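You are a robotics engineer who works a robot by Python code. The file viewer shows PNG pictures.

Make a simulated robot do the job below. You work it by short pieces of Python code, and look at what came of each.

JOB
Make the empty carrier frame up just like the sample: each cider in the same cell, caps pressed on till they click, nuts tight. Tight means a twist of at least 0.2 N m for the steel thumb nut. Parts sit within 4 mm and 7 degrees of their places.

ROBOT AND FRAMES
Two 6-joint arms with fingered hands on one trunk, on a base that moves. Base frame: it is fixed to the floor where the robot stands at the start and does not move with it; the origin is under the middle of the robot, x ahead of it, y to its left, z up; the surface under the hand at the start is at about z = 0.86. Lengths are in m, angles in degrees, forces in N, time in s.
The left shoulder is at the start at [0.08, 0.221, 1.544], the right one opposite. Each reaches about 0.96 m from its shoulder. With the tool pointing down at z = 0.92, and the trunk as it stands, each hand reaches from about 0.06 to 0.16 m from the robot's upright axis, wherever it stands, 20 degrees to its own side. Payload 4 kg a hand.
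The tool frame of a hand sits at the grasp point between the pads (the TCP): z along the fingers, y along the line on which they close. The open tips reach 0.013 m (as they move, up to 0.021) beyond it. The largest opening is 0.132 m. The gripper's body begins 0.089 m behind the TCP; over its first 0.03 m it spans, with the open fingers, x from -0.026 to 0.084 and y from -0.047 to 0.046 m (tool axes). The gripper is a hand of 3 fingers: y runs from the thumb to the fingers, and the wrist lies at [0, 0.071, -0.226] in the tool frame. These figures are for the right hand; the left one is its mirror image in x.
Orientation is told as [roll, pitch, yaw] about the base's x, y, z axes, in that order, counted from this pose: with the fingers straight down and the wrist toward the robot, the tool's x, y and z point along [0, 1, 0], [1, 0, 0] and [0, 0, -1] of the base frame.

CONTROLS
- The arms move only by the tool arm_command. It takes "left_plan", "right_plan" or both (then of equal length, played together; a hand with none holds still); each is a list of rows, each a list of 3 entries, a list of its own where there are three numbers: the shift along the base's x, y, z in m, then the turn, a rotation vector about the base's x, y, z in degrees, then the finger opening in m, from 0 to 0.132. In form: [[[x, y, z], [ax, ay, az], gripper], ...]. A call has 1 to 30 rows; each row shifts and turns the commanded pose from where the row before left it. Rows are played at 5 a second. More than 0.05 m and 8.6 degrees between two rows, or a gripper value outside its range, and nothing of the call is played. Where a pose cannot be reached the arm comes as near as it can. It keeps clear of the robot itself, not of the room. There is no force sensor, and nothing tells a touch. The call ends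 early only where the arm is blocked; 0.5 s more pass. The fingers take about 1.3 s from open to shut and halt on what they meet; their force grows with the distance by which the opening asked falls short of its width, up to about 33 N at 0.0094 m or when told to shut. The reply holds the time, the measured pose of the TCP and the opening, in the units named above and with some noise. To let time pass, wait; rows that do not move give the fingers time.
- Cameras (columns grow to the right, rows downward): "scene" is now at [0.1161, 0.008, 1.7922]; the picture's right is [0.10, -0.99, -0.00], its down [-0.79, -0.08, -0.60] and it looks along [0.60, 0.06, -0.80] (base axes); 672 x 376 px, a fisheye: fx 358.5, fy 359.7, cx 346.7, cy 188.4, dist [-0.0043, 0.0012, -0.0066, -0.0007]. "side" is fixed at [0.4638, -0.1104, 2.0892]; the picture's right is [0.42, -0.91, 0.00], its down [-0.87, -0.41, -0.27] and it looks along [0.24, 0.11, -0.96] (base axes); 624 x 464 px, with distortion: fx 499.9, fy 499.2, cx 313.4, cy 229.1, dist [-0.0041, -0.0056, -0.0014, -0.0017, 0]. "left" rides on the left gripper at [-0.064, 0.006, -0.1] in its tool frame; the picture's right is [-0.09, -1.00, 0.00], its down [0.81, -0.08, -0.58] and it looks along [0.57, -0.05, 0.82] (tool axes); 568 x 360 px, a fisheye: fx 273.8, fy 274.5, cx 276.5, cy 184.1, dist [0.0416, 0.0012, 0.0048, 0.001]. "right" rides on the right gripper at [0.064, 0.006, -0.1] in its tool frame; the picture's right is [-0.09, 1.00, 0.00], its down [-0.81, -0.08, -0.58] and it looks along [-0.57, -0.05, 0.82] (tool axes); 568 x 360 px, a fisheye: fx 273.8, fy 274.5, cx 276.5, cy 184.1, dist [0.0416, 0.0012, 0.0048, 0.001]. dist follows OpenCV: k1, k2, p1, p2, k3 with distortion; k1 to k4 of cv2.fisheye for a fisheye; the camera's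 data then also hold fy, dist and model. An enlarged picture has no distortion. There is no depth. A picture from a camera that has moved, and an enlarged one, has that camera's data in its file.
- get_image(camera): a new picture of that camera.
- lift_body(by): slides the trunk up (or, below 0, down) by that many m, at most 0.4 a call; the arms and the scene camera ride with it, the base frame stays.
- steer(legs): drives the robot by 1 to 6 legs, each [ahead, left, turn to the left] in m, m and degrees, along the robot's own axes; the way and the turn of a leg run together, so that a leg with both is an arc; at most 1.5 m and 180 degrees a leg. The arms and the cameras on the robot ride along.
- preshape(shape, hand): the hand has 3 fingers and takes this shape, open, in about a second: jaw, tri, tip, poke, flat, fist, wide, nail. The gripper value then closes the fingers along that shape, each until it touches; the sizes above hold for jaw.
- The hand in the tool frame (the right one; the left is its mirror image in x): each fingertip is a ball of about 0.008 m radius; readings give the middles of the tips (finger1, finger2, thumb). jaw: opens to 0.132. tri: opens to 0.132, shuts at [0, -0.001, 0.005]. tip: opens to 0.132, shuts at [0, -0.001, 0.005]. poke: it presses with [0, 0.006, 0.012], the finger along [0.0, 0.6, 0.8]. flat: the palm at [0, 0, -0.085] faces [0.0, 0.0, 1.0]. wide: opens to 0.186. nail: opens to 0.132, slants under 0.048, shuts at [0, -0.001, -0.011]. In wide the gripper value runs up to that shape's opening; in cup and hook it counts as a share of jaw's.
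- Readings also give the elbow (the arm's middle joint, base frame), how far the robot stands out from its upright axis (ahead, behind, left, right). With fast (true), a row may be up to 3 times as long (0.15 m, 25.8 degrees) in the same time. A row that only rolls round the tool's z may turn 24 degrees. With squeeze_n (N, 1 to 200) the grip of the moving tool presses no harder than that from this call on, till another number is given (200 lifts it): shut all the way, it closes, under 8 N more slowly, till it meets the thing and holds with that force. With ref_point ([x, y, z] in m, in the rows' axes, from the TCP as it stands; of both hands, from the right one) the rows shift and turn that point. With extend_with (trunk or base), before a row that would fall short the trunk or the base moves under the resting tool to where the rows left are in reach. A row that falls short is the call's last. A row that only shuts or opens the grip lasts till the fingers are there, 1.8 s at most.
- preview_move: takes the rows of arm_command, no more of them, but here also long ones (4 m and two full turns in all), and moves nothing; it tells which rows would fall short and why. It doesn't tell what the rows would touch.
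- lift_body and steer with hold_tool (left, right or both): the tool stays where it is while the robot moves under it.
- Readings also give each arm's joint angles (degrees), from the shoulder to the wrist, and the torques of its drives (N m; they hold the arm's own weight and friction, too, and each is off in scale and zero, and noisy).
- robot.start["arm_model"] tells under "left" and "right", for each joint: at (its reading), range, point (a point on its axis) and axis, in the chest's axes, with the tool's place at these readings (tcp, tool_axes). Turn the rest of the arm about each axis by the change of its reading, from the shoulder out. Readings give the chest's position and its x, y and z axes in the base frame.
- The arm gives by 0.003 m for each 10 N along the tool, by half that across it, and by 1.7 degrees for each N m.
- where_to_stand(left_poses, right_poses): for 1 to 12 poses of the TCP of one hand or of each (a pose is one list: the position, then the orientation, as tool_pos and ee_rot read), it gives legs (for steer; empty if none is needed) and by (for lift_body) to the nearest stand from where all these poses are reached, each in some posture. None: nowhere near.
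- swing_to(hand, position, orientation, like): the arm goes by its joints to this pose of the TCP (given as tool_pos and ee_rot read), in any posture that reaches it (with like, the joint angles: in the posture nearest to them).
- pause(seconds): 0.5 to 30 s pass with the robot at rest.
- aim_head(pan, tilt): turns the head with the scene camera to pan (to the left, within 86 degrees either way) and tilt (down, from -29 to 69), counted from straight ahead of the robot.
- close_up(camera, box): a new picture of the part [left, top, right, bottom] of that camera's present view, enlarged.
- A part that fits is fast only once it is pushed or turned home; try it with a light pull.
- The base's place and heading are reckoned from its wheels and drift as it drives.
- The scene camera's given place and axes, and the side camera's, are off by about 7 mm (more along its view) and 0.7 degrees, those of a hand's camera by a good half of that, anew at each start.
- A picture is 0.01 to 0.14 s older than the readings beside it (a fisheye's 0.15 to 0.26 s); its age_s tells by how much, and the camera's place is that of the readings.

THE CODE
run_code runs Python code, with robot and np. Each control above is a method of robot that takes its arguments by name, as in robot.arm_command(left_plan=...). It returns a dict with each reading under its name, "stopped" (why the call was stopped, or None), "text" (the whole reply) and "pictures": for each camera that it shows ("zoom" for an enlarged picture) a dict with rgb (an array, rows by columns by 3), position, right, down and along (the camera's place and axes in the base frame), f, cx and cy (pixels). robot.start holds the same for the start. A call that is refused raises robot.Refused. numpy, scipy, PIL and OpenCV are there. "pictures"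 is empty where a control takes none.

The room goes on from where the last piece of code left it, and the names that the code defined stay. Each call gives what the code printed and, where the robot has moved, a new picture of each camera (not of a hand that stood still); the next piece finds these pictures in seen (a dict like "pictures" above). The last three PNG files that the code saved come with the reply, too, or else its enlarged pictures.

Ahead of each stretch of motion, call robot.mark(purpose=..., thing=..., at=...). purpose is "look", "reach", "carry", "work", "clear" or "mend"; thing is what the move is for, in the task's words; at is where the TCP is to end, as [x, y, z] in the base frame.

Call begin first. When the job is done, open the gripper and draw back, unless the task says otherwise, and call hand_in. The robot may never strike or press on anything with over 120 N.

Request:
begin()

```text
The code runs in /workdir/runs/start0.
clock: 0.0
left_tool_pos: [0.6493, 0.2117, 0.9854]
left_ee_rot: [0.0, 0.0, 0.0]
left_grip_width: 0.132
left_shape: jaw
left_fingertips: [[-0.0124, 0.0738, 0.0052], [0.012, 0.0746, 0.0056], [0.0, -0.0749, 0.0041]]
left_joint angles: [-0.8, 50.1, 0.0, 26.1, 0.6, -116.1, 0.8]
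left_joint torques: [-0.47, 24.67, 0.8, 8.2, 0.02, -0.71, -0.15]
left_elbow: [0.3941, 0.2163, 1.3304]
right_tool_pos: [0.6488, -0.2166, 0.9854]
right_ee_rot: [0.0, 0.1, -0.1]
right_grip_width: 0.1317
right_shape: jaw
right_fingertips: [[0.0115, 0.0748, 0.005], [-0.0127, 0.0745, 0.0049], [-0.0002, -0.075, 0.0043]]
right_joint angles: [-0.4, 50.1, 0.0, 26.1, 0.3, -116.1, 0.4]
right_joint torques: [-0.57, 22.45, -1.7, 6.49, 0.05, -0.42, -0.29]
right_elbow: [0.3933, -0.2184, 1.33]
trunk travel left (down, up): [-0.796, 0.044]
robot x, y, heading: [0.0009, 0.003, -0.1]
stands out: [0.775, 0.29, 0.293, 0.293]
chest position: [0.0057, -0.0003, 1.5427]
chest axes: [[1.0, 0.0, -0.004], [0.0, 1.0, 0.0], [0.004, 0.0, 1.0]]
head pan, tilt: [5.8, 52.8]
at 0 s; pictures: scene, right, left, side
```

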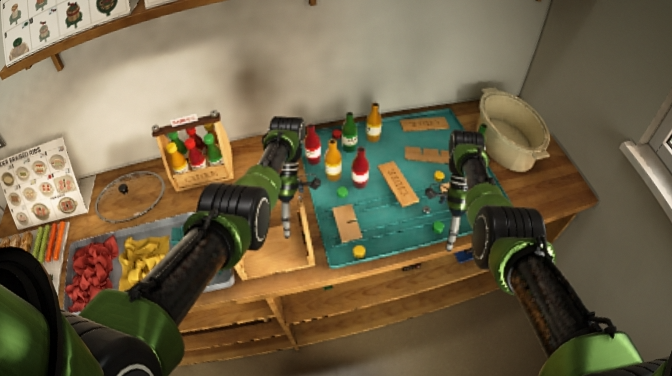

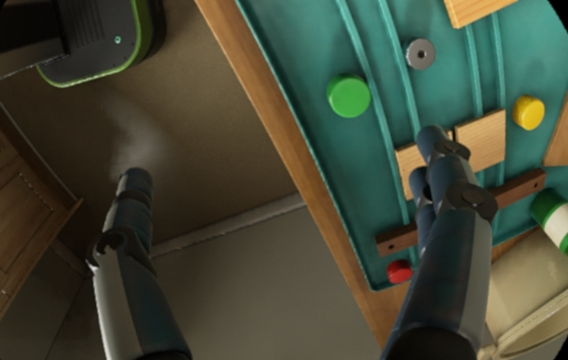

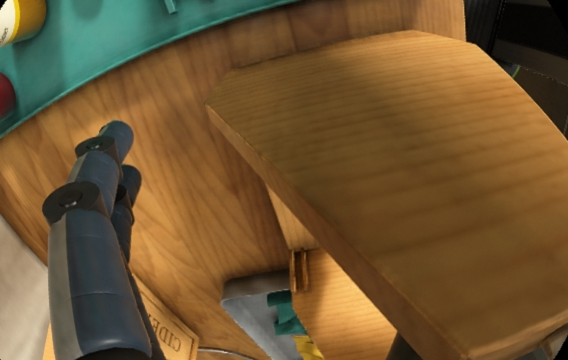

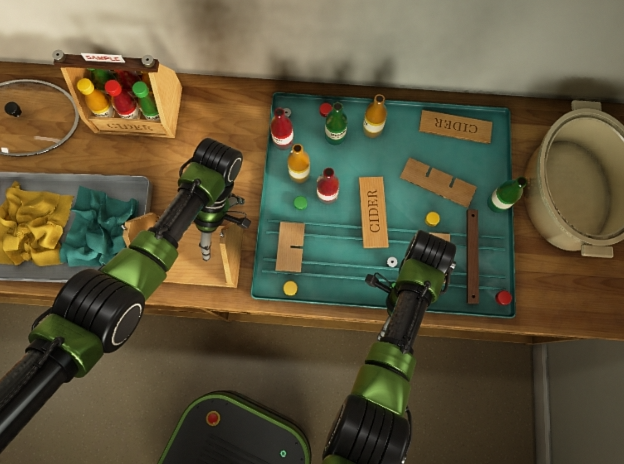

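```python
import os, json
from PIL import Image
print(os.getcwd())
print(robot.start.keys())
print(robot.start['arm_model'])
for k,v in robot.start['pictures'].items():
    print(k,{a:(b if a!='rgb' else b.shape) for a,b in v.items()})
def sv(p,name):
    Image.fromarray(p['rgb']).save(name)
Z={}
def cu(cam,box,name=None):
    r=robot.close_up(camera=cam,box=box)
    p=r['pictures']['zoom']
    if name:
        Z[name]=p; sv(p,name+'.png')
    return p
p=cu('side',[40,35,195,150],'s_sample')
print({a:(b if a!='rgb' else b.shape) for a,b in p.items()})
p=cu('scene',[140,100,250,200],'c_sample')
p=cu('side',[240,80,540,330],'s_tray')
```

```text
/workdir/runs/start0
dict_keys(['stopped', 'text', 'clock', 'left_tool_pos', 'left_ee_rot', 'left_grip_width', 'left_shape', 'left_fingertips', 'left_joint angles', 'left_joint torques', 'left_elbow', 'right_tool_pos', 'right_ee_rot', 'right_grip_width', 'right_shape', 'right_fingertips', 'right_joint angles', 'right_joint torques', 'right_elbow', 'trunk travel left (down, up)', 'robot x, y, heading', 'stands out', 'chest position', 'chest axes', 'head pan, tilt', 'pictures', 'arm_model'])
{'left': {'at': [-0.78, 50.09, 0.0, 26.08, 0.55, -116.05, 0.85], 'range': [[-107.0, 107.0], [-66.0, 124.0], [0.0, 0.0], [2.0, 147.0], [-164.0, 164.0], [-115.0, 115.0], [-172.0, 172.0]], 'point': [[0.0734, 0.2208, 0.104], [0.0738, 0.2208, 0.0004], [0.1604, 0.2197, -0.0714], [0.3866, 0.2166, -0.2098], [0.484, 0.2153, -0.2724], [0.7101, 0.2122, -0.3272], [0.6654, 0.2122, -0.3811]], 'axis': [[-0.004, 0.0, 1.0], [-0.0136, -0.9999, 0.0], [0.0, 0.0, 0.0], [-0.0136, -0.9999, 0.0], [-0.9718, 0.0132, 0.2353], [-0.0114, -0.9999, 0.0093], [0.6383, -0.0001, 0.7698]], 'slides': [False, False, False, False, False, False, False], 'tcp': [0.6407, 0.2122, -0.5532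], 'tool_axes': [[0.0, 1.0, 0.0001], [1.0, 0.0, 0.0059], [0.0059, 0.0001, -1.0]]}, 'right': {'at': [-0.41, 50.1, 0.0, 26.1, 0.29, -116.06, 0.45], 'range': [[-107.0, 107.0], [-66.0, 124.0], [0.0, 0.0], [2.0, 147.0], [-164.0, 164.0], [-115.0, 115.0], [-172.0, 172.0]], 'point': [[0.0734, -0.2208, 0.1041], [0.0738, -0.2208, 0.0004], [0.1604, -0.2202, -0.0714], [0.3867, -0.2186, -0.2097], [0.4841, -0.2179, -0.2723], [0.7102, -0.2163, -0.3269], [0.6656, -0.2163, -0.3808]], 'axis': [[0.004, 0.0, -1.0], [0.0072, -1.0, 0.0], [0.0, 0.0, 0.0], [0.0072, -1.0, 0.0], [0.972, 0.007, -0.2348], [0.006, -1.0, -0.0049], [-0.6379, -0.0001, -0.7701]], 'slides': [False, False, False, False, False, False, False], 'tcp': [0.6409, -0.2163, -0.553], 'tool_axes': [[0.0, 1.0, -0.0001], [1.0, 0.0, 0.0064], [0.0064, -0.0001, -1.0]]}}
scene {'position': array([0.1161, 0.008 , 1.7922]), 'right': array([ 1.012e-01, -9.949e-01, -4.000e-04]), 'down': array([-0.7944, -0.0806, -0.602 ]), 'along': array([ 0.5989,  0.0613, -0.7985]), 'f': 358.5, 'cx': 346.7, 'cy': 188.4, 'fy': 359.7, 'dist': array([-0.0043,  0.0012, -0.0066, -0.0007]), 'model': 'fisheye', 'age_s': 0.215, 'rgb': (376, 672, 3)}
right {'position': array([ 0.6551, -0.1531,  1.0842]), 'right': array([ 9.956e-01, -9.410e-02, -8.000e-04]), 'down': array([-0.0765, -0.8145,  0.5751]), 'along': array([-0.0547, -0.5725, -0.818 ]), 'f': 273.8, 'cx': 276.5, 'cy': 184.1, 'fy': 274.5, 'dist': array([0.0416, 0.0012, 0.0048, 0.001 ]), 'model': 'fisheye', 'age_s': 0.172, 'rgb': (360, 568, 3)}
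left {'position': array([0.6554, 0.1472, 1.0854]), 'right': array([-0.9956, -0.0934,  0.0028]), 'down': array([-0.0748,  0.8148,  0.5749]), 'along': array([-0.0561,  0.5722, -0.8182]), 'f': 273.8, 'cx': 276.5, 'cy': 184.1, 'fy': 274.5, 'dist': array([0.0416, 0.0012, 0.0048, 0.001 ]), 'model': 'fisheye', 'age_s': 0.179, 'rgb': (360, 568, 3)}
side {'position': array([ 0.4638, -0.1104,  2.0892]), 'right': array([ 0.4209, -0.9071,  0.    ]), 'down': array([-0.8741, -0.4056, -0.2673]), 'along': array([ 0.2424,  0.1125, -0.9636]), 'f': 499.9, 'cx': 313.4, 'cy': 229.1, 'fy': 499.2, 'dist': array([-0.0041, -0.0056, -0.0014, -0.0017,  0.    ]), 'model': 'radial', 'age_s': 0.081, 'rgb': (464, 624, 3)}
{'position': array([ 0.4638, -0.1104,  2.0892]), 'right': array([ 0.4209, -0.9071,  0.    ]), 'down': array([-0.8741, -0.4056, -0.2673]), 'along': array([ 0.2424,  0.1125, -0.9636]), 'f': 1990.6, 'cx': 1090.7, 'cy': 772.8, 'age_s': 0.081, 'rgb': (458, 624, 3)}
at 0 s; pictures: s_sample.png, c_sample.png, s_tray.png
```

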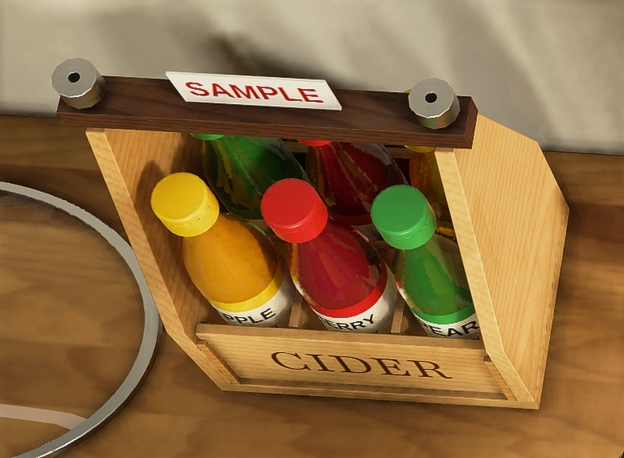

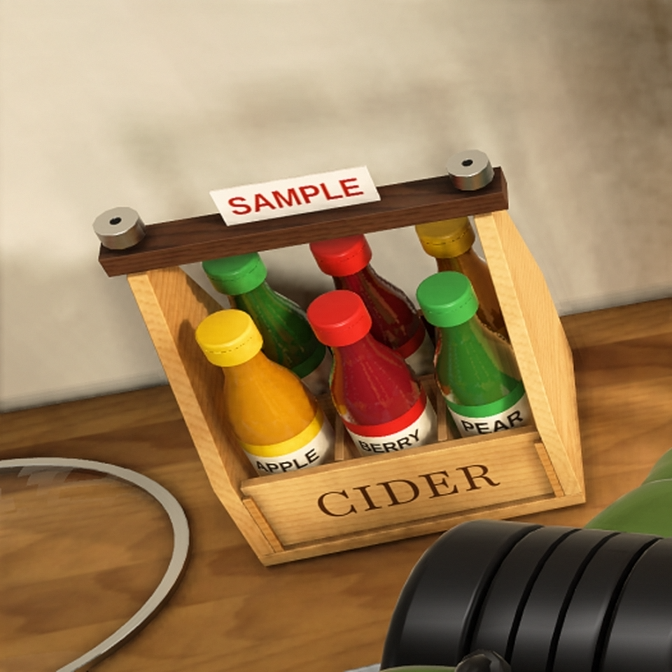

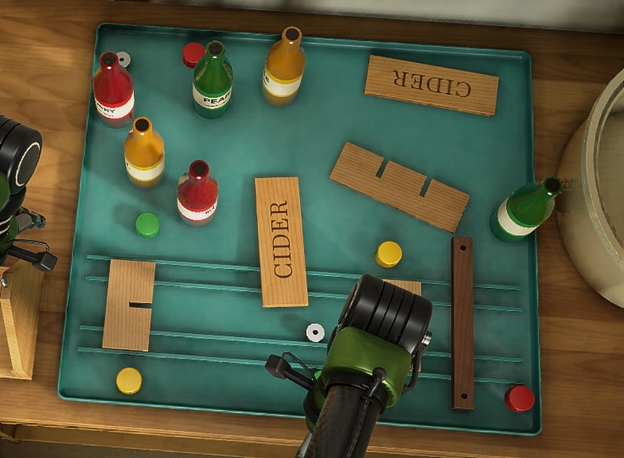

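```python
p=cu('side',[115,190,255,295],'s_frame')
p=cu('scene',[215,185,335,295],'c_frame')
p=cu('scene',[295,90,495,275],'c_tray')
```

```text
at 0 s; pictures: s_frame.png, c_frame.png, c_tray.png
```

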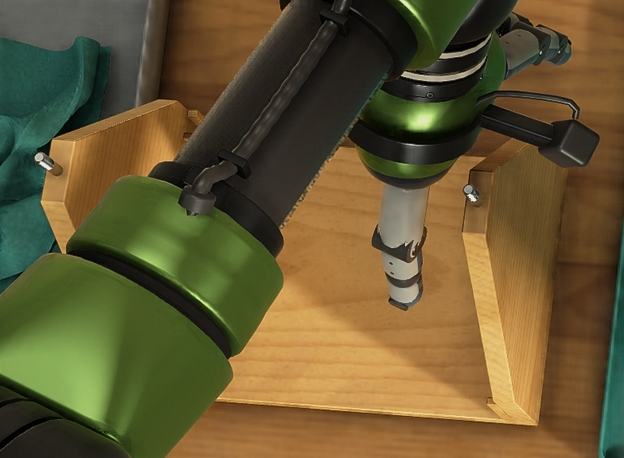

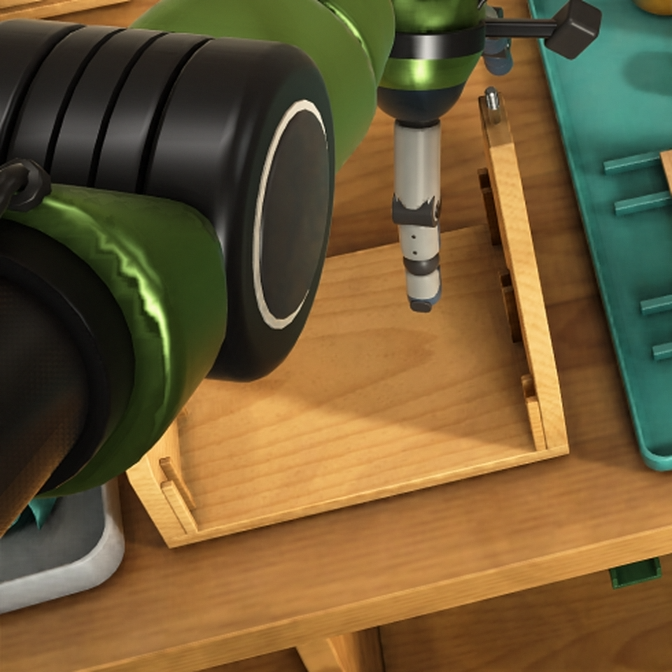

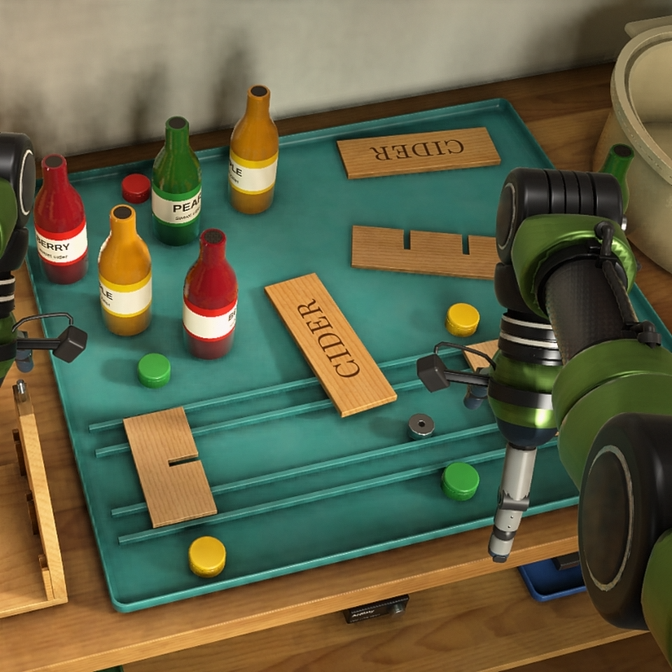

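```python
import cv2
def ray(p,u,v):
    m=p.get('model')
    fx=p['f']; fy=p.get('fy',fx)
    if m=='fisheye':
        K=np.array([[fx,0,p['cx']],[0,fy,p['cy']],[0,0,1.]])
        x,y=cv2.fisheye.undistortPoints(np.array([[[u,v]]],float),K,np.array(p['dist'],float))[0,0]
    elif m=='radial':
        K=np.array([[fx,0,p['cx']],[0,fy,p['cy']],[0,0,1.]])
        x,y=cv2.undistortPoints(np.array([[[u,v]]],float),K,np.array(p['dist'],float))[0,0]
    else:
        x=(u-p['cx'])/fx; y=(v-p['cy'])/fy
    d=x*np.array(p['right'])+y*np.array(p['down'])+np.array(p['along'])
    return np.array(p['position'],float), d/np.linalg.norm(d)
def onz(p,u,v,z):
    o,d=ray(p,u,v); return o+d*(z-o[2])/d[2]
def tri(*obs):
    A=np.zeros((3,3));b=np.zeros(3);R=[]
    for p,u,v in obs:
        o,d=ray(p,u,v);M=np.eye(3)-np.outer(d,d);A+=M;b+=M@o;R.append((o,M))
    X=np.linalg.solve(A,b)
    return X,[round(float(np.linalg.norm(M@(X-o))),4) for o,M in R]
def proj(p,X):
    X=np.atleast_2d(np.array(X,float))-p['position']
    c=np.stack([X@p['right'],X@p['down'],X@p['along']],1)
    fx=p['f']; fy=p.get('fy',fx); m=p.get('model')
    if m=='fisheye':
        r=np.hypot(c[:,0],c[:,1]); th=np.arctan2(r,c[:,2]); k=p['dist']
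        td=th*(1+k[0]*th**2+k[1]*th**4+k[2]*th**6+k[3]*th**8)
        x=c[:,0]/np.maximum(r,1e-9)*td; y=c[:,1]/np.maximum(r,1e-9)*td
    else:
        x=c[:,0]/c[:,2]; y=c[:,1]/c[:,2]
        if m=='radial':
            k1,k2,p1,p2,k3=p['dist']; r2=x*x+y*y; s=1+k1*r2+k2*r2**2+k3*r2**3
            x,y=x*s+2*p1*x*y+p2*(r2+2*x*x), y*s+p1*(r2+2*y*y)+2*p2*x*y
    return np.stack([fx*x+p['cx'],fy*y+p['cy']],1)
np.set_printoptions(precision=4,suppress=True,linewidth=150)
p=cu('side',[255,200,395,305],'s_t1')
p=cu('side',[390,90,530,195],'s_t2')
p=cu('scene',[325,150,435,260],'c_t1')
```

```text
at 0 s; pictures: s_t1.png, s_t2.png, c_t1.png
```

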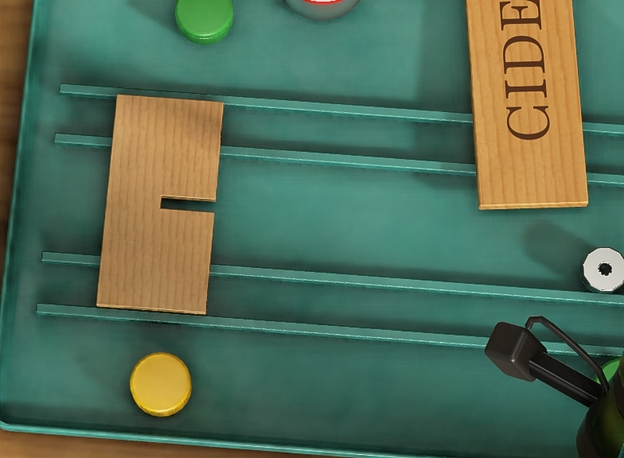

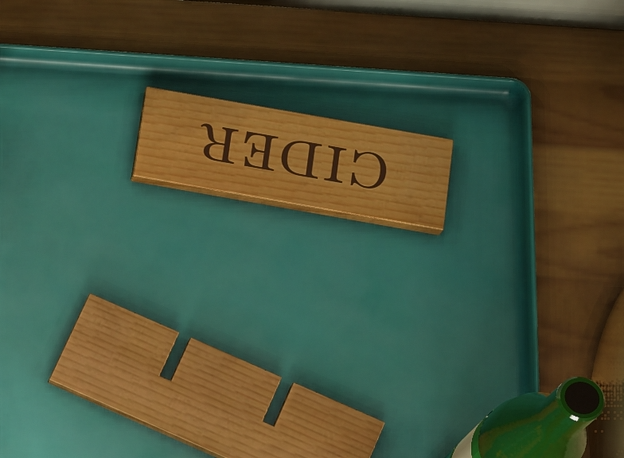

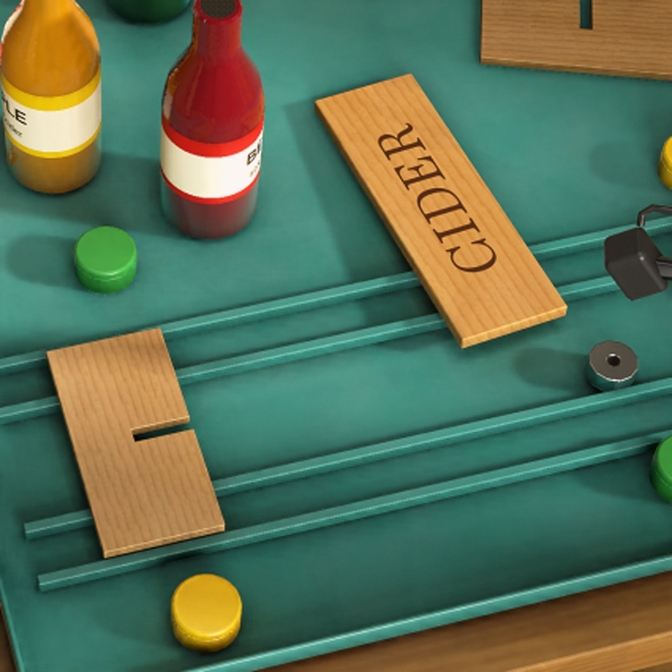

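```python
def T(a,ua,b,ub,name=''):
    X,e=tri((Z[a],*ua),(Z[b],*ub)); print(name,X,e); return X
d1=[T('s_t1',a,'c_t1',b,'div1') for a,b in [((117,95),(47,352)),((224,102),(161,328)),((206,312),(225,526)),((97,305),(104,553))]]
print([np.linalg.norm(d1[i]-d1[(i+1)%4]) for i in range(4)])
T('s_t1',(479,206),'c_t1',(463,340),'slat1 a');T('s_t1',(588,203),'c_t1',(567,309),'slat1 b')
T('s_tray',(255,178),'c_t1',(315,101),'slat1 c');T('s_tray',(298,177),'c_t1',(412,74),'slat1 d')
T('s_t1',(160,383),'c_t1',(206,604),'ycap')
T('s_t1',(204,12),'c_t1',(105,252),'gcap')
T('s_t1',(604,269),'c_t1',(613,360),'nut')
s2=[T('s_t2',a,'c_tray',b,'slat2') for a,b in [((147,87),(337,140)),((453,140),(486,127)),((442,230),(501,160)),((132,177),(349,174))]]
print([np.linalg.norm(s2[i]-s2[(i+1)%4]) for i in range(4)])
T('s_t2',(90,294),'c_tray',(353,226),'long a');T('s_t2',(50,379),'c_tray',(352,264),'long b')
T('s_tray',(199,168),'c_tray',(213,236),'bottle red near')
T('s_tray',(142,125),'c_tray',(123,212),'bottle y near')
T('s_tray',(108,60),'c_tray',(53,161),'bottle red far')
T('s_tray',(215,48),'c_tray',(177,122),'bottle g far')
T('s_tray',(292,34),'c_tray',(259,91),'bottle y far')
T('s_tray',(552,186),'c_tray',(620,150),'bottle g right')
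print('frame')
T('s_frame',(469,189),'c_frame',(492,92),'stud R')
T('s_frame',(537,425),'c_frame',(568,453),'corner R near')
print('sample')
T('s_sample',(73,76),'c_sample',(116,220),'nutL')
T('s_sample',(431,97),'c_sample',(468,163),'nutR')
T('s_sample',(180,198),'c_sample',(225,328),'ycap')
T('s_sample',(290,204),'c_sample',(337,307),'rcap')
T('s_sample',(400,211),'c_sample',(445,289),'gcap')
T('s_sample',(539,408),'c_sample',(585,503),'corner R')
T('s_sample',(220,390),'c_sample',(268,567),'corner L')
T('s_sample',(196,331),'c_sample',(243,487),'slat top L')
T('s_sample',(485,349),'c_sample',(541,437),'slat top R')
```

```text
div1 [0.7655 0.1238 0.8123] [0.0032, 0.0032]
div1 [0.7893 0.0627 0.8104] [0.0034, 0.0034]
div1 [0.6669 0.0173 0.8112] [0.0031, 0.0031]
div1 [0.6433 0.0781 0.8135] [0.0027, 0.0027]
[np.float64(0.06562781717225166), np.float64(0.13057985572451075), np.float64(0.06524335536652695), np.float64(0.13050352750090086)]
slat1 a [ 0.7926 -0.1047  0.8186] [0.0035, 0.0035]
slat1 b [ 0.8233 -0.1634  0.8134] [0.0034, 0.0034]
slat1 c [ 0.976  -0.0154  0.7979] [0.0034, 0.0034]
slat1 d [ 1.0051 -0.074   0.797 ] [0.0037, 0.0037]
ycap [0.6161 0.0232 0.8201] [0.0028, 0.0028]
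gcap [0.8356 0.0986 0.8144] [0.0027, 0.0027]
nut [ 0.7891 -0.1873  0.8165] [0.0033, 0.0033]
slat2 [ 1.2464 -0.0978  0.7905] [0.004, 0.004]
slat2 [ 1.2987 -0.2959  0.7845] [0.0043, 0.0043]
slat2 [ 1.2323 -0.3101  0.7879] [0.0039, 0.0039]
slat2 [ 1.1783 -0.113   0.7957] [0.004, 0.004]
[np.float64(0.20499512695364805), np.float64(0.0680178749073902), np.float64(0.2045406145475509), np.float64(0.06997312842690356)]
long a [ 1.0929 -0.119   0.7901] [0.004, 0.004]
long b [ 1.0258 -0.1176  0.7945] [0.0037, 0.0037]
bottle red near [0.8895 0.0437 0.9701] [0.0035, 0.0035]
bottle y near [0.9135 0.1378 0.9702] [0.0036, 0.0036]
bottle red far [0.9811 0.2211 0.9697] [0.0035, 0.0035]
bottle g far [1.0611 0.0969 0.9652] [0.004, 0.004]
bottle y far [1.1279 0.0099 0.9606] [0.0041, 0.0041]
bottle g right [ 1.0641 -0.3845  0.9645] [0.0015, 0.0015]
frame
stud R [0.6317 0.1825 1.0553] [0.0029, 0.0029]
corner R near [0.5616 0.1521 0.797 ] [0.0027, 0.0027]
sample
nutL [0.8583 0.7359 1.059 ] [0.0033, 0.0033]
nutR [0.9365 0.5374 1.0559] [0.0037, 0.0037]
ycap [0.8398 0.6884 0.9864] [0.0026, 0.0026]
rcap [0.8644 0.6224 0.988 ] [0.003, 0.003]
gcap [0.8896 0.5589 0.9861] [0.0031, 0.0031]
corner R [0.8704 0.5103 0.7877] [0.0026, 0.0026]
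corner L [0.7854 0.7194 0.7935] [0.0037, 0.0037]
slat top L [0.7963 0.7071 0.873 ] [0.0027, 0.0027]
slat top R [0.8689 0.5244 0.865 ] [0.0057, 0.0057]
at 0 s; pictures: none, as the robot has not moved
```

```python
p=cu('right',[300,0,568,300],'r0')
p=cu('side',[400,185,530,325],'s_t3')
p=cu('scene',[405,160,505,260],'c_t3')
for n in ['r0']: print({a:(b if a!='rgb' else b.shape) for a,b in Z[n].items()})
```

```text
{'position': array([ 0.6551, -0.1531,  1.0842]), 'right': array([ 0.9956, -0.0941, -0.0008]), 'down': array([-0.0765, -0.8145,  0.5751]), 'along': array([-0.0547, -0.5725, -0.818 ]), 'f': 200.3, 'cx': 138.3, 'cy': 429.4, 'age_s': 0.172, 'rgb': (568, 568, 3)}
at 0 s; pictures: r0.png, s_t3.png, c_t3.png
```

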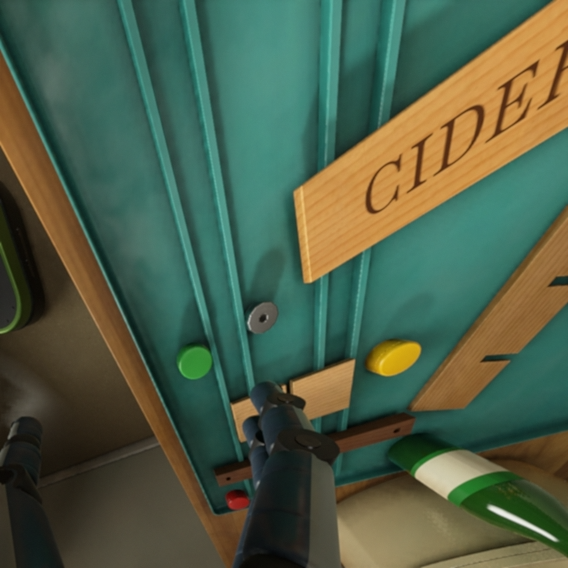

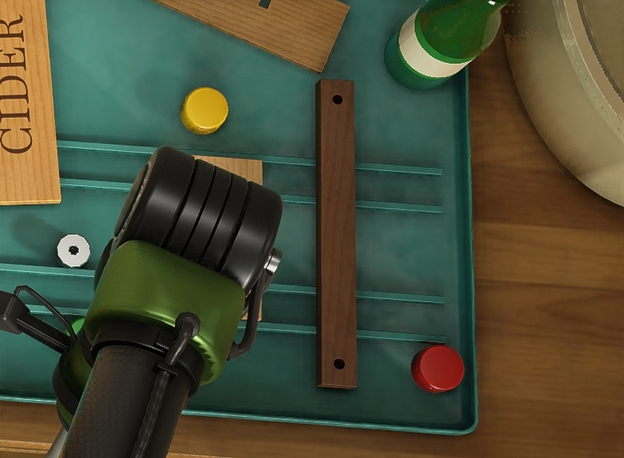

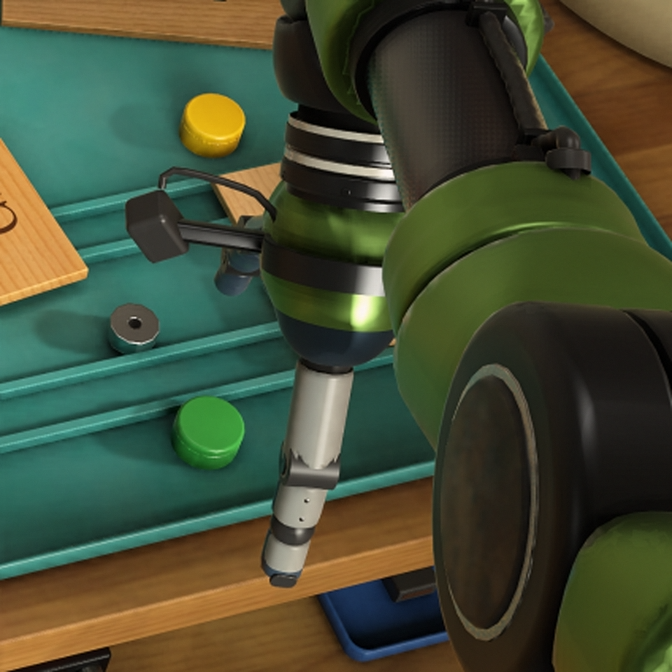

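```python
from PIL import ImageDraw
def cu(cam,box,name=None,save=True):
    r=robot.close_up(camera=cam,box=[int(round(b)) for b in box])
    p=r['pictures']['zoom']; p['cam']=cam; p['stance']=STANCE
    if name:
        Z[name]=p
        if save: sv(p,name+'.png')
    return p
STANCE=0
for n,p in Z.items():
    p['cam']={'s':'side','c':'scene','r':'right','l':'left'}[n[0]]; p['stance']=0
for k,v in robot.start['pictures'].items():
    v['cam']=k; v['stance']=0; Z['0'+k]=v
cu('right',[320,0,470,130],'r1')
cu('right',[440,80,568,230],'r2')
cu('right',[350,110,470,300],'r3')
```

```text
at 0 s; pictures: r1.png, r2.png, r3.png
```

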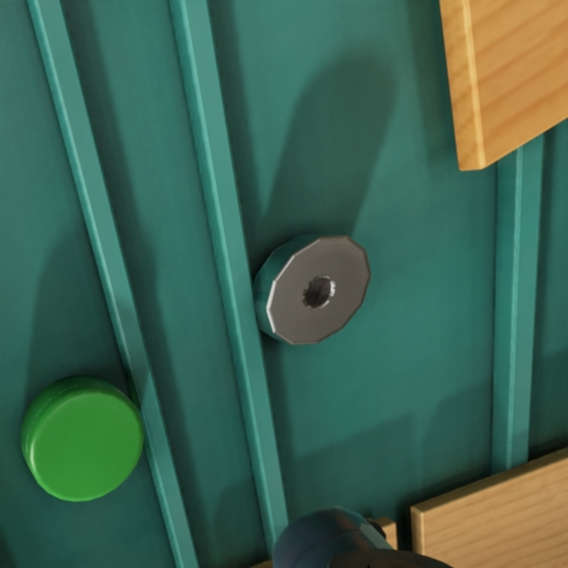

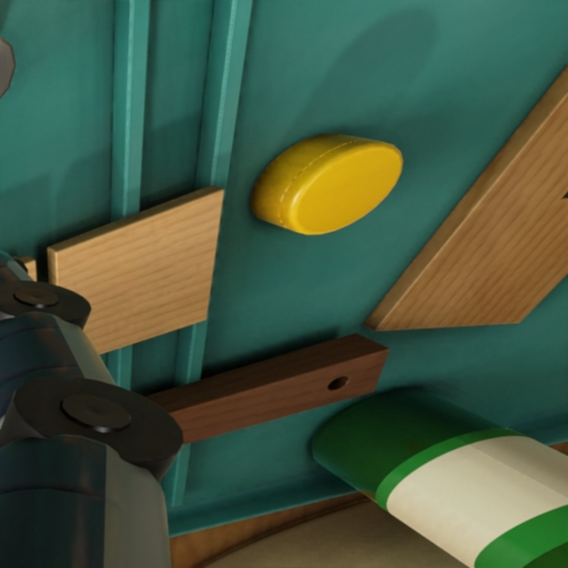

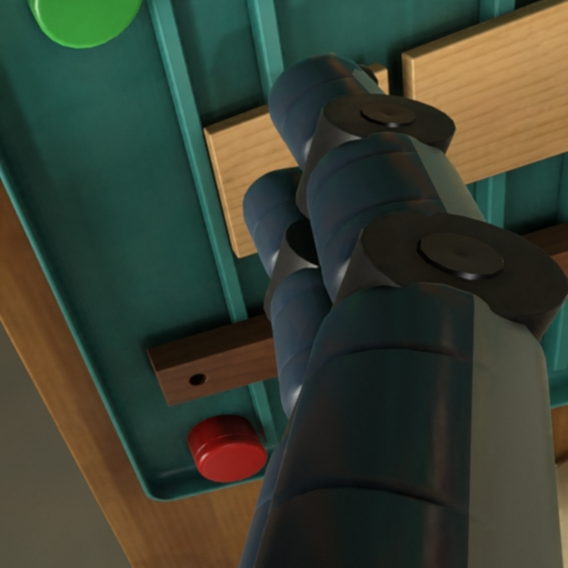

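```python
from scipy.spatial.transform import Rotation as Rot
R0=np.array([[0,1,0],[1,0,0],[0,0,-1.]]).T
def Rtool(rpy): return Rot.from_euler('xyz',rpy,degrees=True).as_matrix()@R0
def rpy_of(R): return Rot.from_matrix(R@R0.T).as_euler('xyz',degrees=True)
def tips(st,h):
    R=Rtool(st[h+'_ee_rot']); return np.array(st[h+'_tool_pos'])+np.array(st[h+'_fingertips'])@R.T
def overlay(p,name,pts=(),balls=(),lines=(),crop=None,scale=1,col=(255,0,255)):
    im=Image.fromarray(p['rgb'])
    x0=y0=0
    if crop: im=im.crop(crop); x0,y0=crop[:2]
    if scale!=1: im=im.resize((int(im.width*scale),int(im.height*scale)),Image.BICUBIC)
    d=ImageDraw.Draw(im)
    f=lambda q:(np.asarray(q)-[x0,y0]+0.5)*scale-0.5
    for X in pts:
        u,v=f(proj(p,X)[0]); d.line([u-4,v,u+4,v],fill=col); d.line([u,v-4,u,v+4],fill=col)
    for X,r in balls:
        w=np.array(X)-p['position']; L=np.linalg.norm(w); w=w/L
        a=np.cross(w,[0.3,0.5,0.8]); a/=np.linalg.norm(a); b=np.cross(w,a)
        t=np.linspace(0,2*np.pi,40)
        q=f(proj(p,X+r*(np.outer(np.cos(t),a)+np.outer(np.sin(t),b))))
        d.line([tuple(x) for x in q],fill=col)
    for L in lines:
        L=np.array(L); Q=np.concatenate([np.linspace(L[i],L[i+1],12) for i in range(len(L)-1)])
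        d.line([tuple(x) for x in f(proj(p,Q))],fill=col)
    if name: im.save(name+'.png')
    return im
st=robot.start
def around(cam,X,half,name,ref=None,save=True):
    ref=ref or robot.get_image(camera=cam)['pictures'][cam]
    u,v=proj(ref,X)[0]; H,W=ref['rgb'].shape[:2]
    hx=half; hy=half*(H/W if cam=='side' else 1)
    u=np.clip(u,hx,W-hx); v=np.clip(v,hy,H-hy)
    return cu(cam,[u-hx,v-hy,u+hx,v+hy],name,save)
tl,tr=tips(st,'left'),tips(st,'right')
a=overlay(Z['r3'],None,balls=[(t,0.008) for t in tr])
cu('right',[90,130,190,230],'r4',False)
b=overlay(Z['r4'],None,balls=[(t,0.008) for t in tr])
def mont(ims,name,cols=2):
    w=max(i.width for i in ims);h=max(i.height for i in ims);rows=(len(ims)+cols-1)//cols
    M=Image.new('RGB',(w*cols,h*rows))
    for k,i in enumerate(ims): M.paste(i,((k%cols)*w,(k//cols)*h))
    M.save(name+'.png')
mont([a,b],'m1')
mont([overlay(Z['c_t3'],None,balls=[(t,0.008) for t in tr]),overlay(Z['c_frame'],None,balls=[(t,0.008) for t in tl])],'m2')
cu('left',[60,90,180,230],'l1',False)
mont([overlay(Z['s_frame'],None,balls=[(t,0.008) for t in tl]),overlay(Z['l1'],None,balls=[(t,0.008) for t in tl])],'m3')
```

```text
at 0 s; pictures: m1.png, m2.png, m3.png
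```

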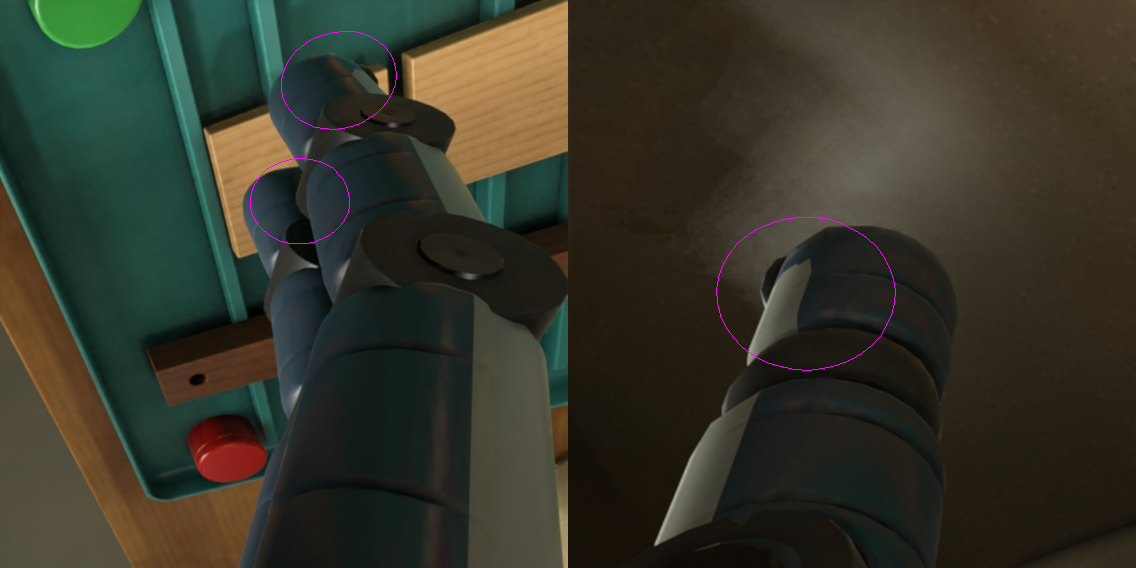

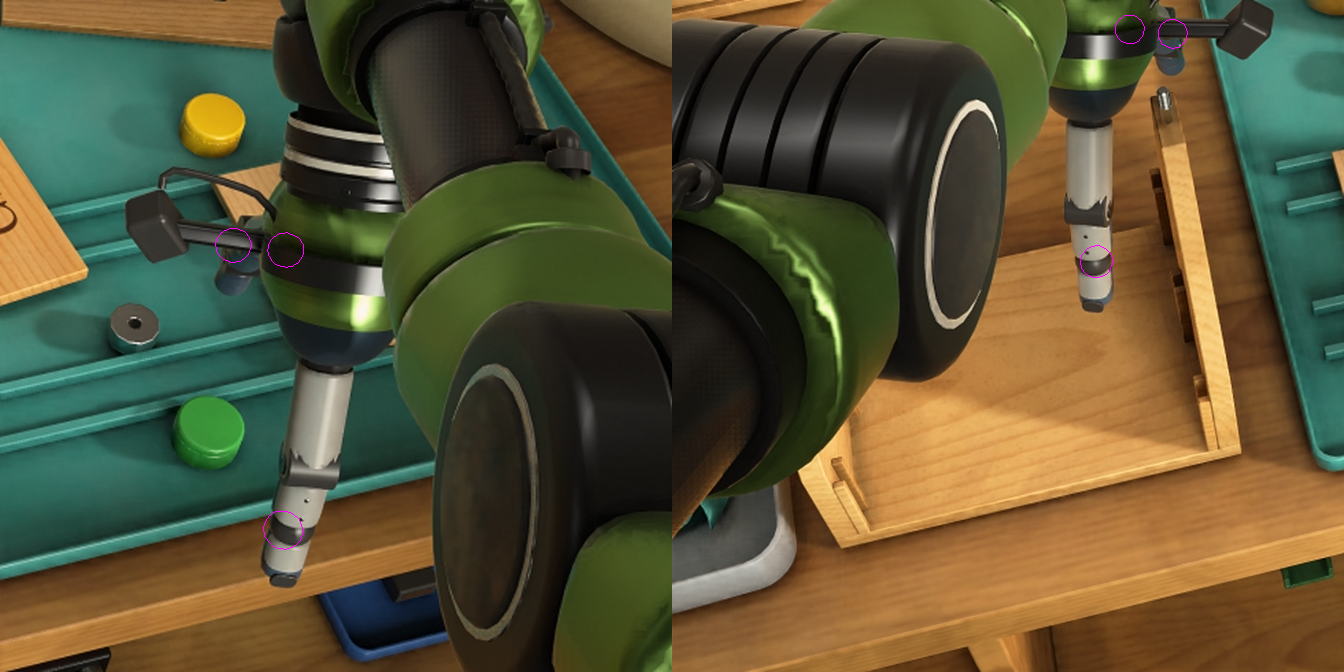

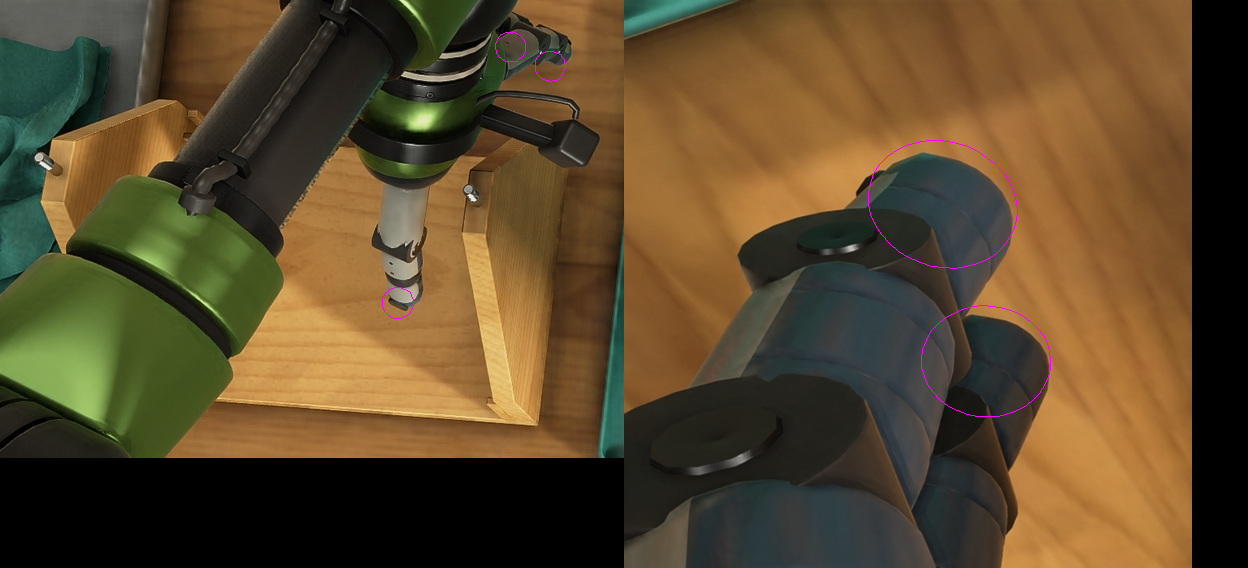

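```python
from scipy.optimize import least_squares
CAMS=['scene','side','left','right']
CAL={c:np.zeros(6) for c in CAMS}     # t (m) and rotvec (rad) in camera axes
STO={0:np.zeros(3)}                   # stance offsets: world = Rz*(reported)+t
OBS=[];KNOWN={};SAMEZ=[];PTS={};DIST=[];CONS=[]
def stT(s,sto=None):
    o=(sto or STO)[s]; c,sn=np.cos(o[2]),np.sin(o[2])
    return np.array([[c,-sn,0],[sn,c,0],[0,0,1]]),np.array([o[0],o[1],0])
def cor(p,cal=None,sto=None):
    if p.get('_cor'): return p
    c=(cal or CAL)[p['cam']]
    A=np.stack([p['right'],p['down'],p['along']],1)
    U,_,Vt=np.linalg.svd(A);A=U@Vt
    pos=np.array(p['position'])+A@c[:3]; A=A@Rot.from_rotvec(c[3:]).as_matrix()
    if p['cam']!='side':
        Rs,ts=stT(p['stance'],sto); pos=Rs@pos+ts; A=Rs@A
    q=dict(p); q.update(position=pos,right=A[:,0],down=A[:,1],along=A[:,2],_cor=True); return q
def ob(name,*lst,s=1.5):
    for im,u,v in lst: OBS.append((name,im,u,v,s))
def BA(verbose=True,thr=3):
    names=sorted({o[0] for o in OBS})
    for n in names:
        if n not in PTS:
            if n in KNOWN: PTS[n]=np.array(KNOWN[n][0],float)
            else:
                oo=[(cor(Z[o[1]]),o[2],o[3]) for o in OBS if o[0]==n]
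                PTS[n]=tri(*oo)[0] if len(oo)>1 else onz(*oo[0],0.87)
    ss=[s for s in STO if s!=0]
    x0=np.concatenate([CAL[c] for c in CAMS]+[STO[s] for s in ss]+[PTS[n] for n in names])
    k0=24+3*len(ss)
    ims=sorted({o[1] for o in OBS}); byim={im:[o for o in OBS if o[1]==im] for im in ims}
    def unpack(x):
        cal={c:x[6*i:6*i+6] for i,c in enumerate(CAMS)}
        sto={0:np.zeros(3)}; sto.update({s:x[24+3*i:27+3*i] for i,s in enumerate(ss)})
        return cal,sto,{n:x[k0+3*i:k0+3*i+3] for i,n in enumerate(names)}
    def res(x,lab=None):
        cal,sto,P=unpack(x);r=[]
        for im in ims:
            oo=byim[im]; e=(proj(cor(Z[im],cal,sto),[P[o[0]] for o in oo])-[o[2:4] for o in oo])/np.array([[o[4]] for o in oo])
            r.append(e.ravel())
            if lab is not None: lab+= [(o[0],im,ee) for o,ee in zip(oo,e)]
        for c in CAMS:
            k=1 if c in('scene','side') else .6
            r.append(cal[c]/(k*np.array([.005,.005,.01,.009,.009,.009])))
        for s in ss: r.append(sto[s]/[.02,.02,.03])
        for n,(X,sg,s) in KNOWN.items():
            if n in P:
                Rs,ts=stT(s,sto); e=(P[n]-Rs@X-ts)/sg; r.append(e)
                if lab is not None: lab.append((n,'known',e))
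        for g,sg in SAMEZ:
            z=np.array([P[n][2] for n in g]); r.append((z-z.mean())/sg)
            if lab is not None: lab.append((g,'samez',(z-z.mean())/sg))
        for f in CONS: r.append(np.atleast_1d(f(P)))
        r.append((x[k0:]-x0[k0:])/1.0)
        return np.concatenate(r)
    s=least_squares(res,x0,loss='soft_l1',f_scale=2,x_scale=0.01)
    cal,sto,P=unpack(s.x);CAL.update(cal);STO.update(sto);PTS.update(P)
    lab=[];r=res(s.x,lab)
    C=np.linalg.pinv(s.jac.T@s.jac); sd=np.sqrt(np.diag(C))
    global SD; SD={n:sd[k0+3*i:k0+3*i+3] for i,n in enumerate(names)}
    if verbose:
        print('rms',np.sqrt(np.mean(r**2)))
        for i,c in enumerate(CAMS): print(c,CAL[c][:3]*1000,np.degrees(CAL[c][3:]),'sd',(sd[6*i:6*i+3]*1000).round(1),np.degrees(sd[6*i+3:6*i+6]).round(2))
        for s_ in ss: print('stance',s_,STO[s_])
        for l in lab:
            if np.abs(l[2]).max()>thr: print('  big',l)
for i,(a,b) in enumerate([((117,95),(47,352)),((224,102),(161,328)),((206,312),(225,526)),((97,305),(104,553))]): ob('d1_%d'%i,('s_t1',*a),('c_t1',*b))
ob('s1_a',('s_t1',479,206),('c_t1',463,340),('r0',304,186))
ob('s1_b',('s_t1',588,203),('c_t1',567,309),('r1',482,168),('c_t3',87,268),('s_t3',60,201))
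ob('s1_c',('s_tray',255,178),('c_t1',315,101));ob('s1_d',('s_tray',298,177),('c_t1',412,74))
ob('capY1',('s_t1',160,383),('c_t1',206,604),s=2);ob('capG1',('s_t1',204,12),('c_t1',105,252),s=2)
ob('nut1',('s_t1',604,269),('c_t1',613,360),('r1',319,291),('c_t3',135,323),('s_t3',73,250))
ob('capG2',('c_t3',209,425),('r1',86,446),s=2.5)
ob('capY2',('c_t3',213,117),('s_t3',206,107),('r2',346,188),s=2.5)
ob('capR2',('s_t3',440,368),('r3',232,463),s=2.5)
ob('h_far',('s_t3',338,99),('r2',338,384));ob('h_near',('s_t3',339,364),('r3',197,379))
ob('d2_1',('s_t3',262,160),('r2',208,320));ob('d2_2',('s_t3',262,319),('r3',237,257));ob('d2_0',('c_t3',213,176),('r2',224,190))
ob('ld_3',('s_t3',322,69),('r2',376,330),('s_tray',454,231));ob('ld_2',('s_t3',350,6),('r2',521,322),('s_t2',384,423))
for i,(a,b) in enumerate([((147,87),(337,140)),((453,140),(486,127)),((442,230),(501,160)),((132,177),(349,174))]): ob('s2_%d'%i,('s_t2',*a),('c_tray',*b))
ob('ld_1',('s_t2',90,294),('c_tray',353,226));ob('ld_0',('s_t2',50,379),('c_tray',352,264))
for n,a,b in [('bR1',(199,168),(213,236)),('bY1',(142,125),(123,212)),('bR2',(108,60),(53,161)),('bG1',(215,48),(177,122)),('bY2',(292,34),(259,91))]: ob(n,('s_tray',*a),('c_tray',*b))
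ob('bG2',('s_t2',581,397),('c_tray',620,150),s=2)
ob('studR',('s_frame',469,189),('c_frame',492,92));ob('fr_nr',('s_frame',537,425),('c_frame',568,453),s=2)
ob('S_nutL',('s_sample',73,76),('c_sample',116,220));ob('S_nutR',('s_sample',431,97),('c_sample',468,163))
ob('S_y',('s_sample',180,198),('c_sample',225,328),s=2.5);ob('S_r',('s_sample',290,204),('c_sample',337,307),s=2.5);ob('S_g',('s_sample',400,211),('c_sample',445,289),s=2.5)
ob('S_nr',('s_sample',539,408),('c_sample',585,503),s=2);ob('S_nl',('s_sample',220,390),('c_sample',268,567),s=2.5)
# fingertips
def tipob(n,X,*lst,s=3,sg=0.0015):
    KNOWN[n]=(np.array(X),sg,STANCE); ob(n,*lst,s=s)
tipob('t0_rth',tr[2],('c_t3',283,568),s=3);ob('t0_rth',('r4',290,300),s=12)
tipob('t0_rf1',tr[0],('c_t3',232,280),s=3);ob('t0_rf1',('r3',322,98),s=10)
tipob('t0_lth',tl[2],('c_frame',424,297),('s_frame',405,295),s=3)
tipob('t0_lf1',tl[0],('c_frame',499,62),('s_frame',557,55),s=4);ob('t0_lf1',('l1',317,207),s=12)
SAMEZ[:]=[(['d1_0','d1_1','d1_2','d1_3','d2_0','d2_1','d2_2'],.0004),(['s2_0','s2_1','s2_2','s2_3'],.0003),(['ld_0','ld_1','ld_2','ld_3'],.0003),
 (['capY1','capG1','capG2','capY2','capR2'],.0004),(['bR1','bY1','bR2','bG1','bY2','bG2'],.0003),(['h_far','h_near'],.0004),(['S_nutL','S_nutR'],.0003),(['S_y','S_r','S_g'],.0003),(['S_nr','S_nl','fr_nr'],.001)]
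BA()
for n in PTS: print(n,PTS[n],(SD[n]*1000).round(1))
```

```text
rms 0.267430258240634
scene [-2.1423 -2.7732 -1.6081] [0.8306 0.1685 0.0525] sd [2.9 3.5 3.6] [0.2  0.16 0.17]
side [-0.4534  1.3585  2.9055] [-0.2514 -0.1535  0.2473] sd [3.8 4.2 4.3] [0.21 0.19 0.18]
left [ 0.0028 -0.1351 -0.1031] [ 0.0029 -0.0003  0.0018] sd [2.5 1.8 4.1] [0.31 0.31 0.31]
right [-0.8072 -1.2599 -6.9939] [ 0.1197 -0.097  -0.2626] sd [1.3 1.4 1.6] [0.24 0.21 0.2 ]
S_g [0.863  0.5274 1.0403] [3.4 3.5 4. ]
S_nl [0.763  0.6766 0.8624] [3.4 4.3 4.3]
S_nr [0.8402 0.4766 0.8623] [3.2 3.2 4.2]
S_nutL [0.8357 0.6985 1.1058] [3.3 4.  3.5]
S_nutR [0.9079 0.5074 1.1058] [3.2 3.1 3.5]
S_r [0.8402 0.5889 1.0403] [3.4 3.8 4. ]
S_y [0.8161 0.6505 1.0403] [3.4 4.1 4. ]
bG1 [1.0207 0.0881 1.0262] [3.3 2.  3. ]
bG2 [ 1.0225 -0.3662  1.0262] [3.1 2.5 3. ]
bR1 [0.861  0.0388 1.0262] [2.6 1.6 3. ]
bR2 [0.9484 0.2066 1.0262] [3.1 2.1 3. ]
bY1 [0.8841 0.1279 1.0262] [2.8 1.8 3. ]
bY2 [1.0801 0.0056 1.0262] [3.6 2.1 3. ]
capG1 [0.8084 0.0906 0.8828] [2.  1.5 2.6]
capG2 [ 0.7063 -0.2143  0.8828] [1.6 1.5 2.6]
capR2 [ 0.7957 -0.4588  0.8829] [2.3 3.  2.6]
capY1 [0.6022 0.0205 0.8829] [1.5 1.2 2.6]
capY2 [ 0.9099 -0.2288  0.8828] [2.6 1.8 2.6]
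d1_0 [0.7431 0.1148 0.8785] [1.7 1.3 2.5]
d1_1 [0.7648 0.0569 0.8785] [1.7 1.2 2.5]
d1_2 [0.649  0.0145 0.8784] [1.4 1.1 2.5]
d1_3 [0.6276 0.0722 0.8785] [1.4 1.2 2.5]
d2_0 [ 0.87   -0.227   0.8785] [2.3 1.6 2.5]
d2_1 [ 0.8916 -0.2843  0.8786] [2.4 1.9 2.5]
d2_2 [ 0.7748 -0.3271  0.8784] [1.8 2.1 2.5]
fr_nr [0.5505 0.1423 0.8624] [1.7 1.6 4.1]
h_far [ 0.9574 -0.3188  0.8869] [2.7 2.1 2.6]
h_near [ 0.7658 -0.3889  0.8869] [1.9 2.3 2.6]
ld_0 [ 0.9839 -0.1135  0.8704] [2.6 1.7 2.8]
ld_1 [ 1.0444 -0.1148  0.8704] [2.9 1.8 2.8]
ld_2 [ 1.0412 -0.3033  0.8705] [3.  2.2 2.8]
ld_3 [ 0.9806 -0.3024  0.8704] [2.8 2.1 2.8]
nut1 [ 0.7641 -0.1792  0.8833] [1.9 1.3 3.2]
s1_a [ 0.7682 -0.1012  0.8854] [1.9 1.2 3. ]
s1_b [ 0.7954 -0.156   0.8839] [2.  1.3 3. ]
s1_c [ 0.9384 -0.0172  0.8716] [4.6 1.6 5.8]
s1_d [ 0.965  -0.0726  0.8718] [4.8 1.7 5.7]
s2_0 [ 1.1857 -0.0954  0.874 ] [4.5 2.1 4.9]
s2_1 [ 1.2298 -0.279   0.874 ] [4.8 2.7 4.9]
s2_2 [ 1.1702 -0.2928  0.874 ] [4.4 2.6 4.9]
s2_3 [ 1.1252 -0.1095  0.874 ] [4.1 2.  4.9]
studR [0.6193 0.1728 1.0988] [1.8 1.5 3.1]
t0_lf1 [0.7235 0.1992 0.9805] [1.3 1.2 1.4]
t0_lth [0.5738 0.2113 0.9809] [1.2 1.2 1.4]
t0_rf1 [ 0.724  -0.2054  0.9805] [1.3 1.2 1.4]
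t0_rth [ 0.5736 -0.2168  0.9808] [1.2 1.2 1.4]
at 0 s; pictures: none, as the robot has not moved
```

```python
cu('side',[85,75,175,142],'s_sam2')
cu('scene',[165,135,235,200],'c_sam2')
cu('left',[220,190,380,350],'l2')
```

```text
at 0 s; pictures: s_sam2.png, c_sam2.png, l2.png
```

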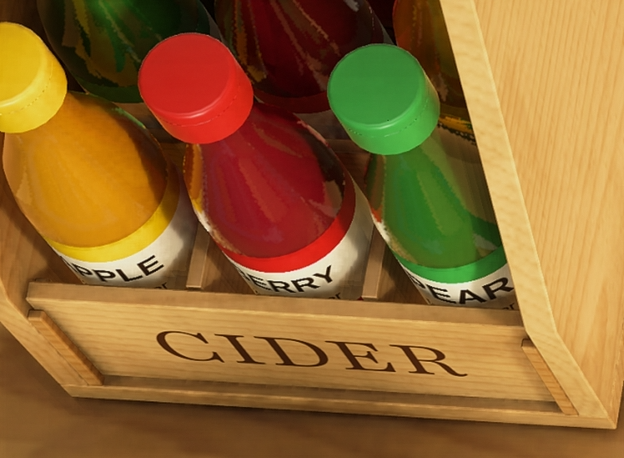

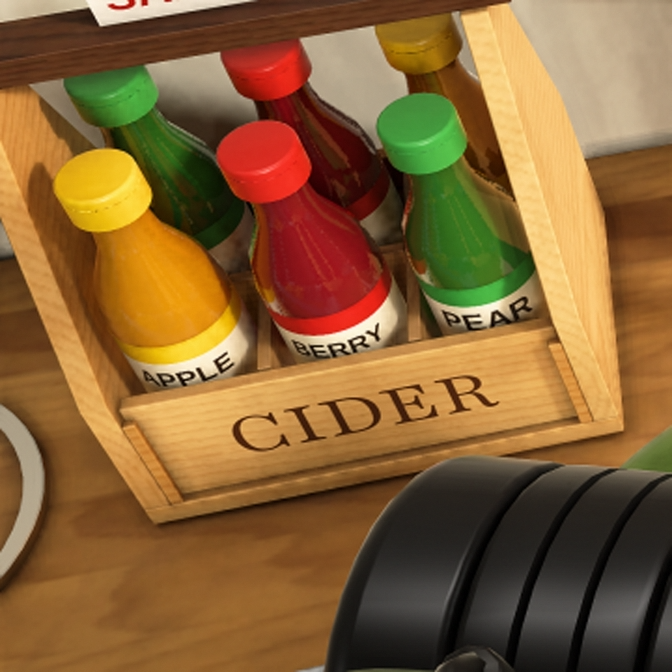

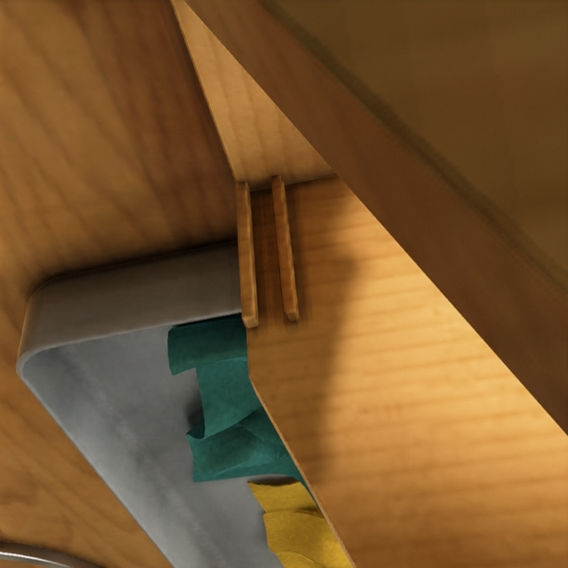

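```python
cu('scene',[280,195,330,275],'c_fr2')
cu('scene',[225,245,275,290],'c_fr3')
cu('side',[200,205,260,295],'s_fr2')
```

```text
at 0 s; pictures: c_fr2.png, c_fr3.png, s_fr2.png
```

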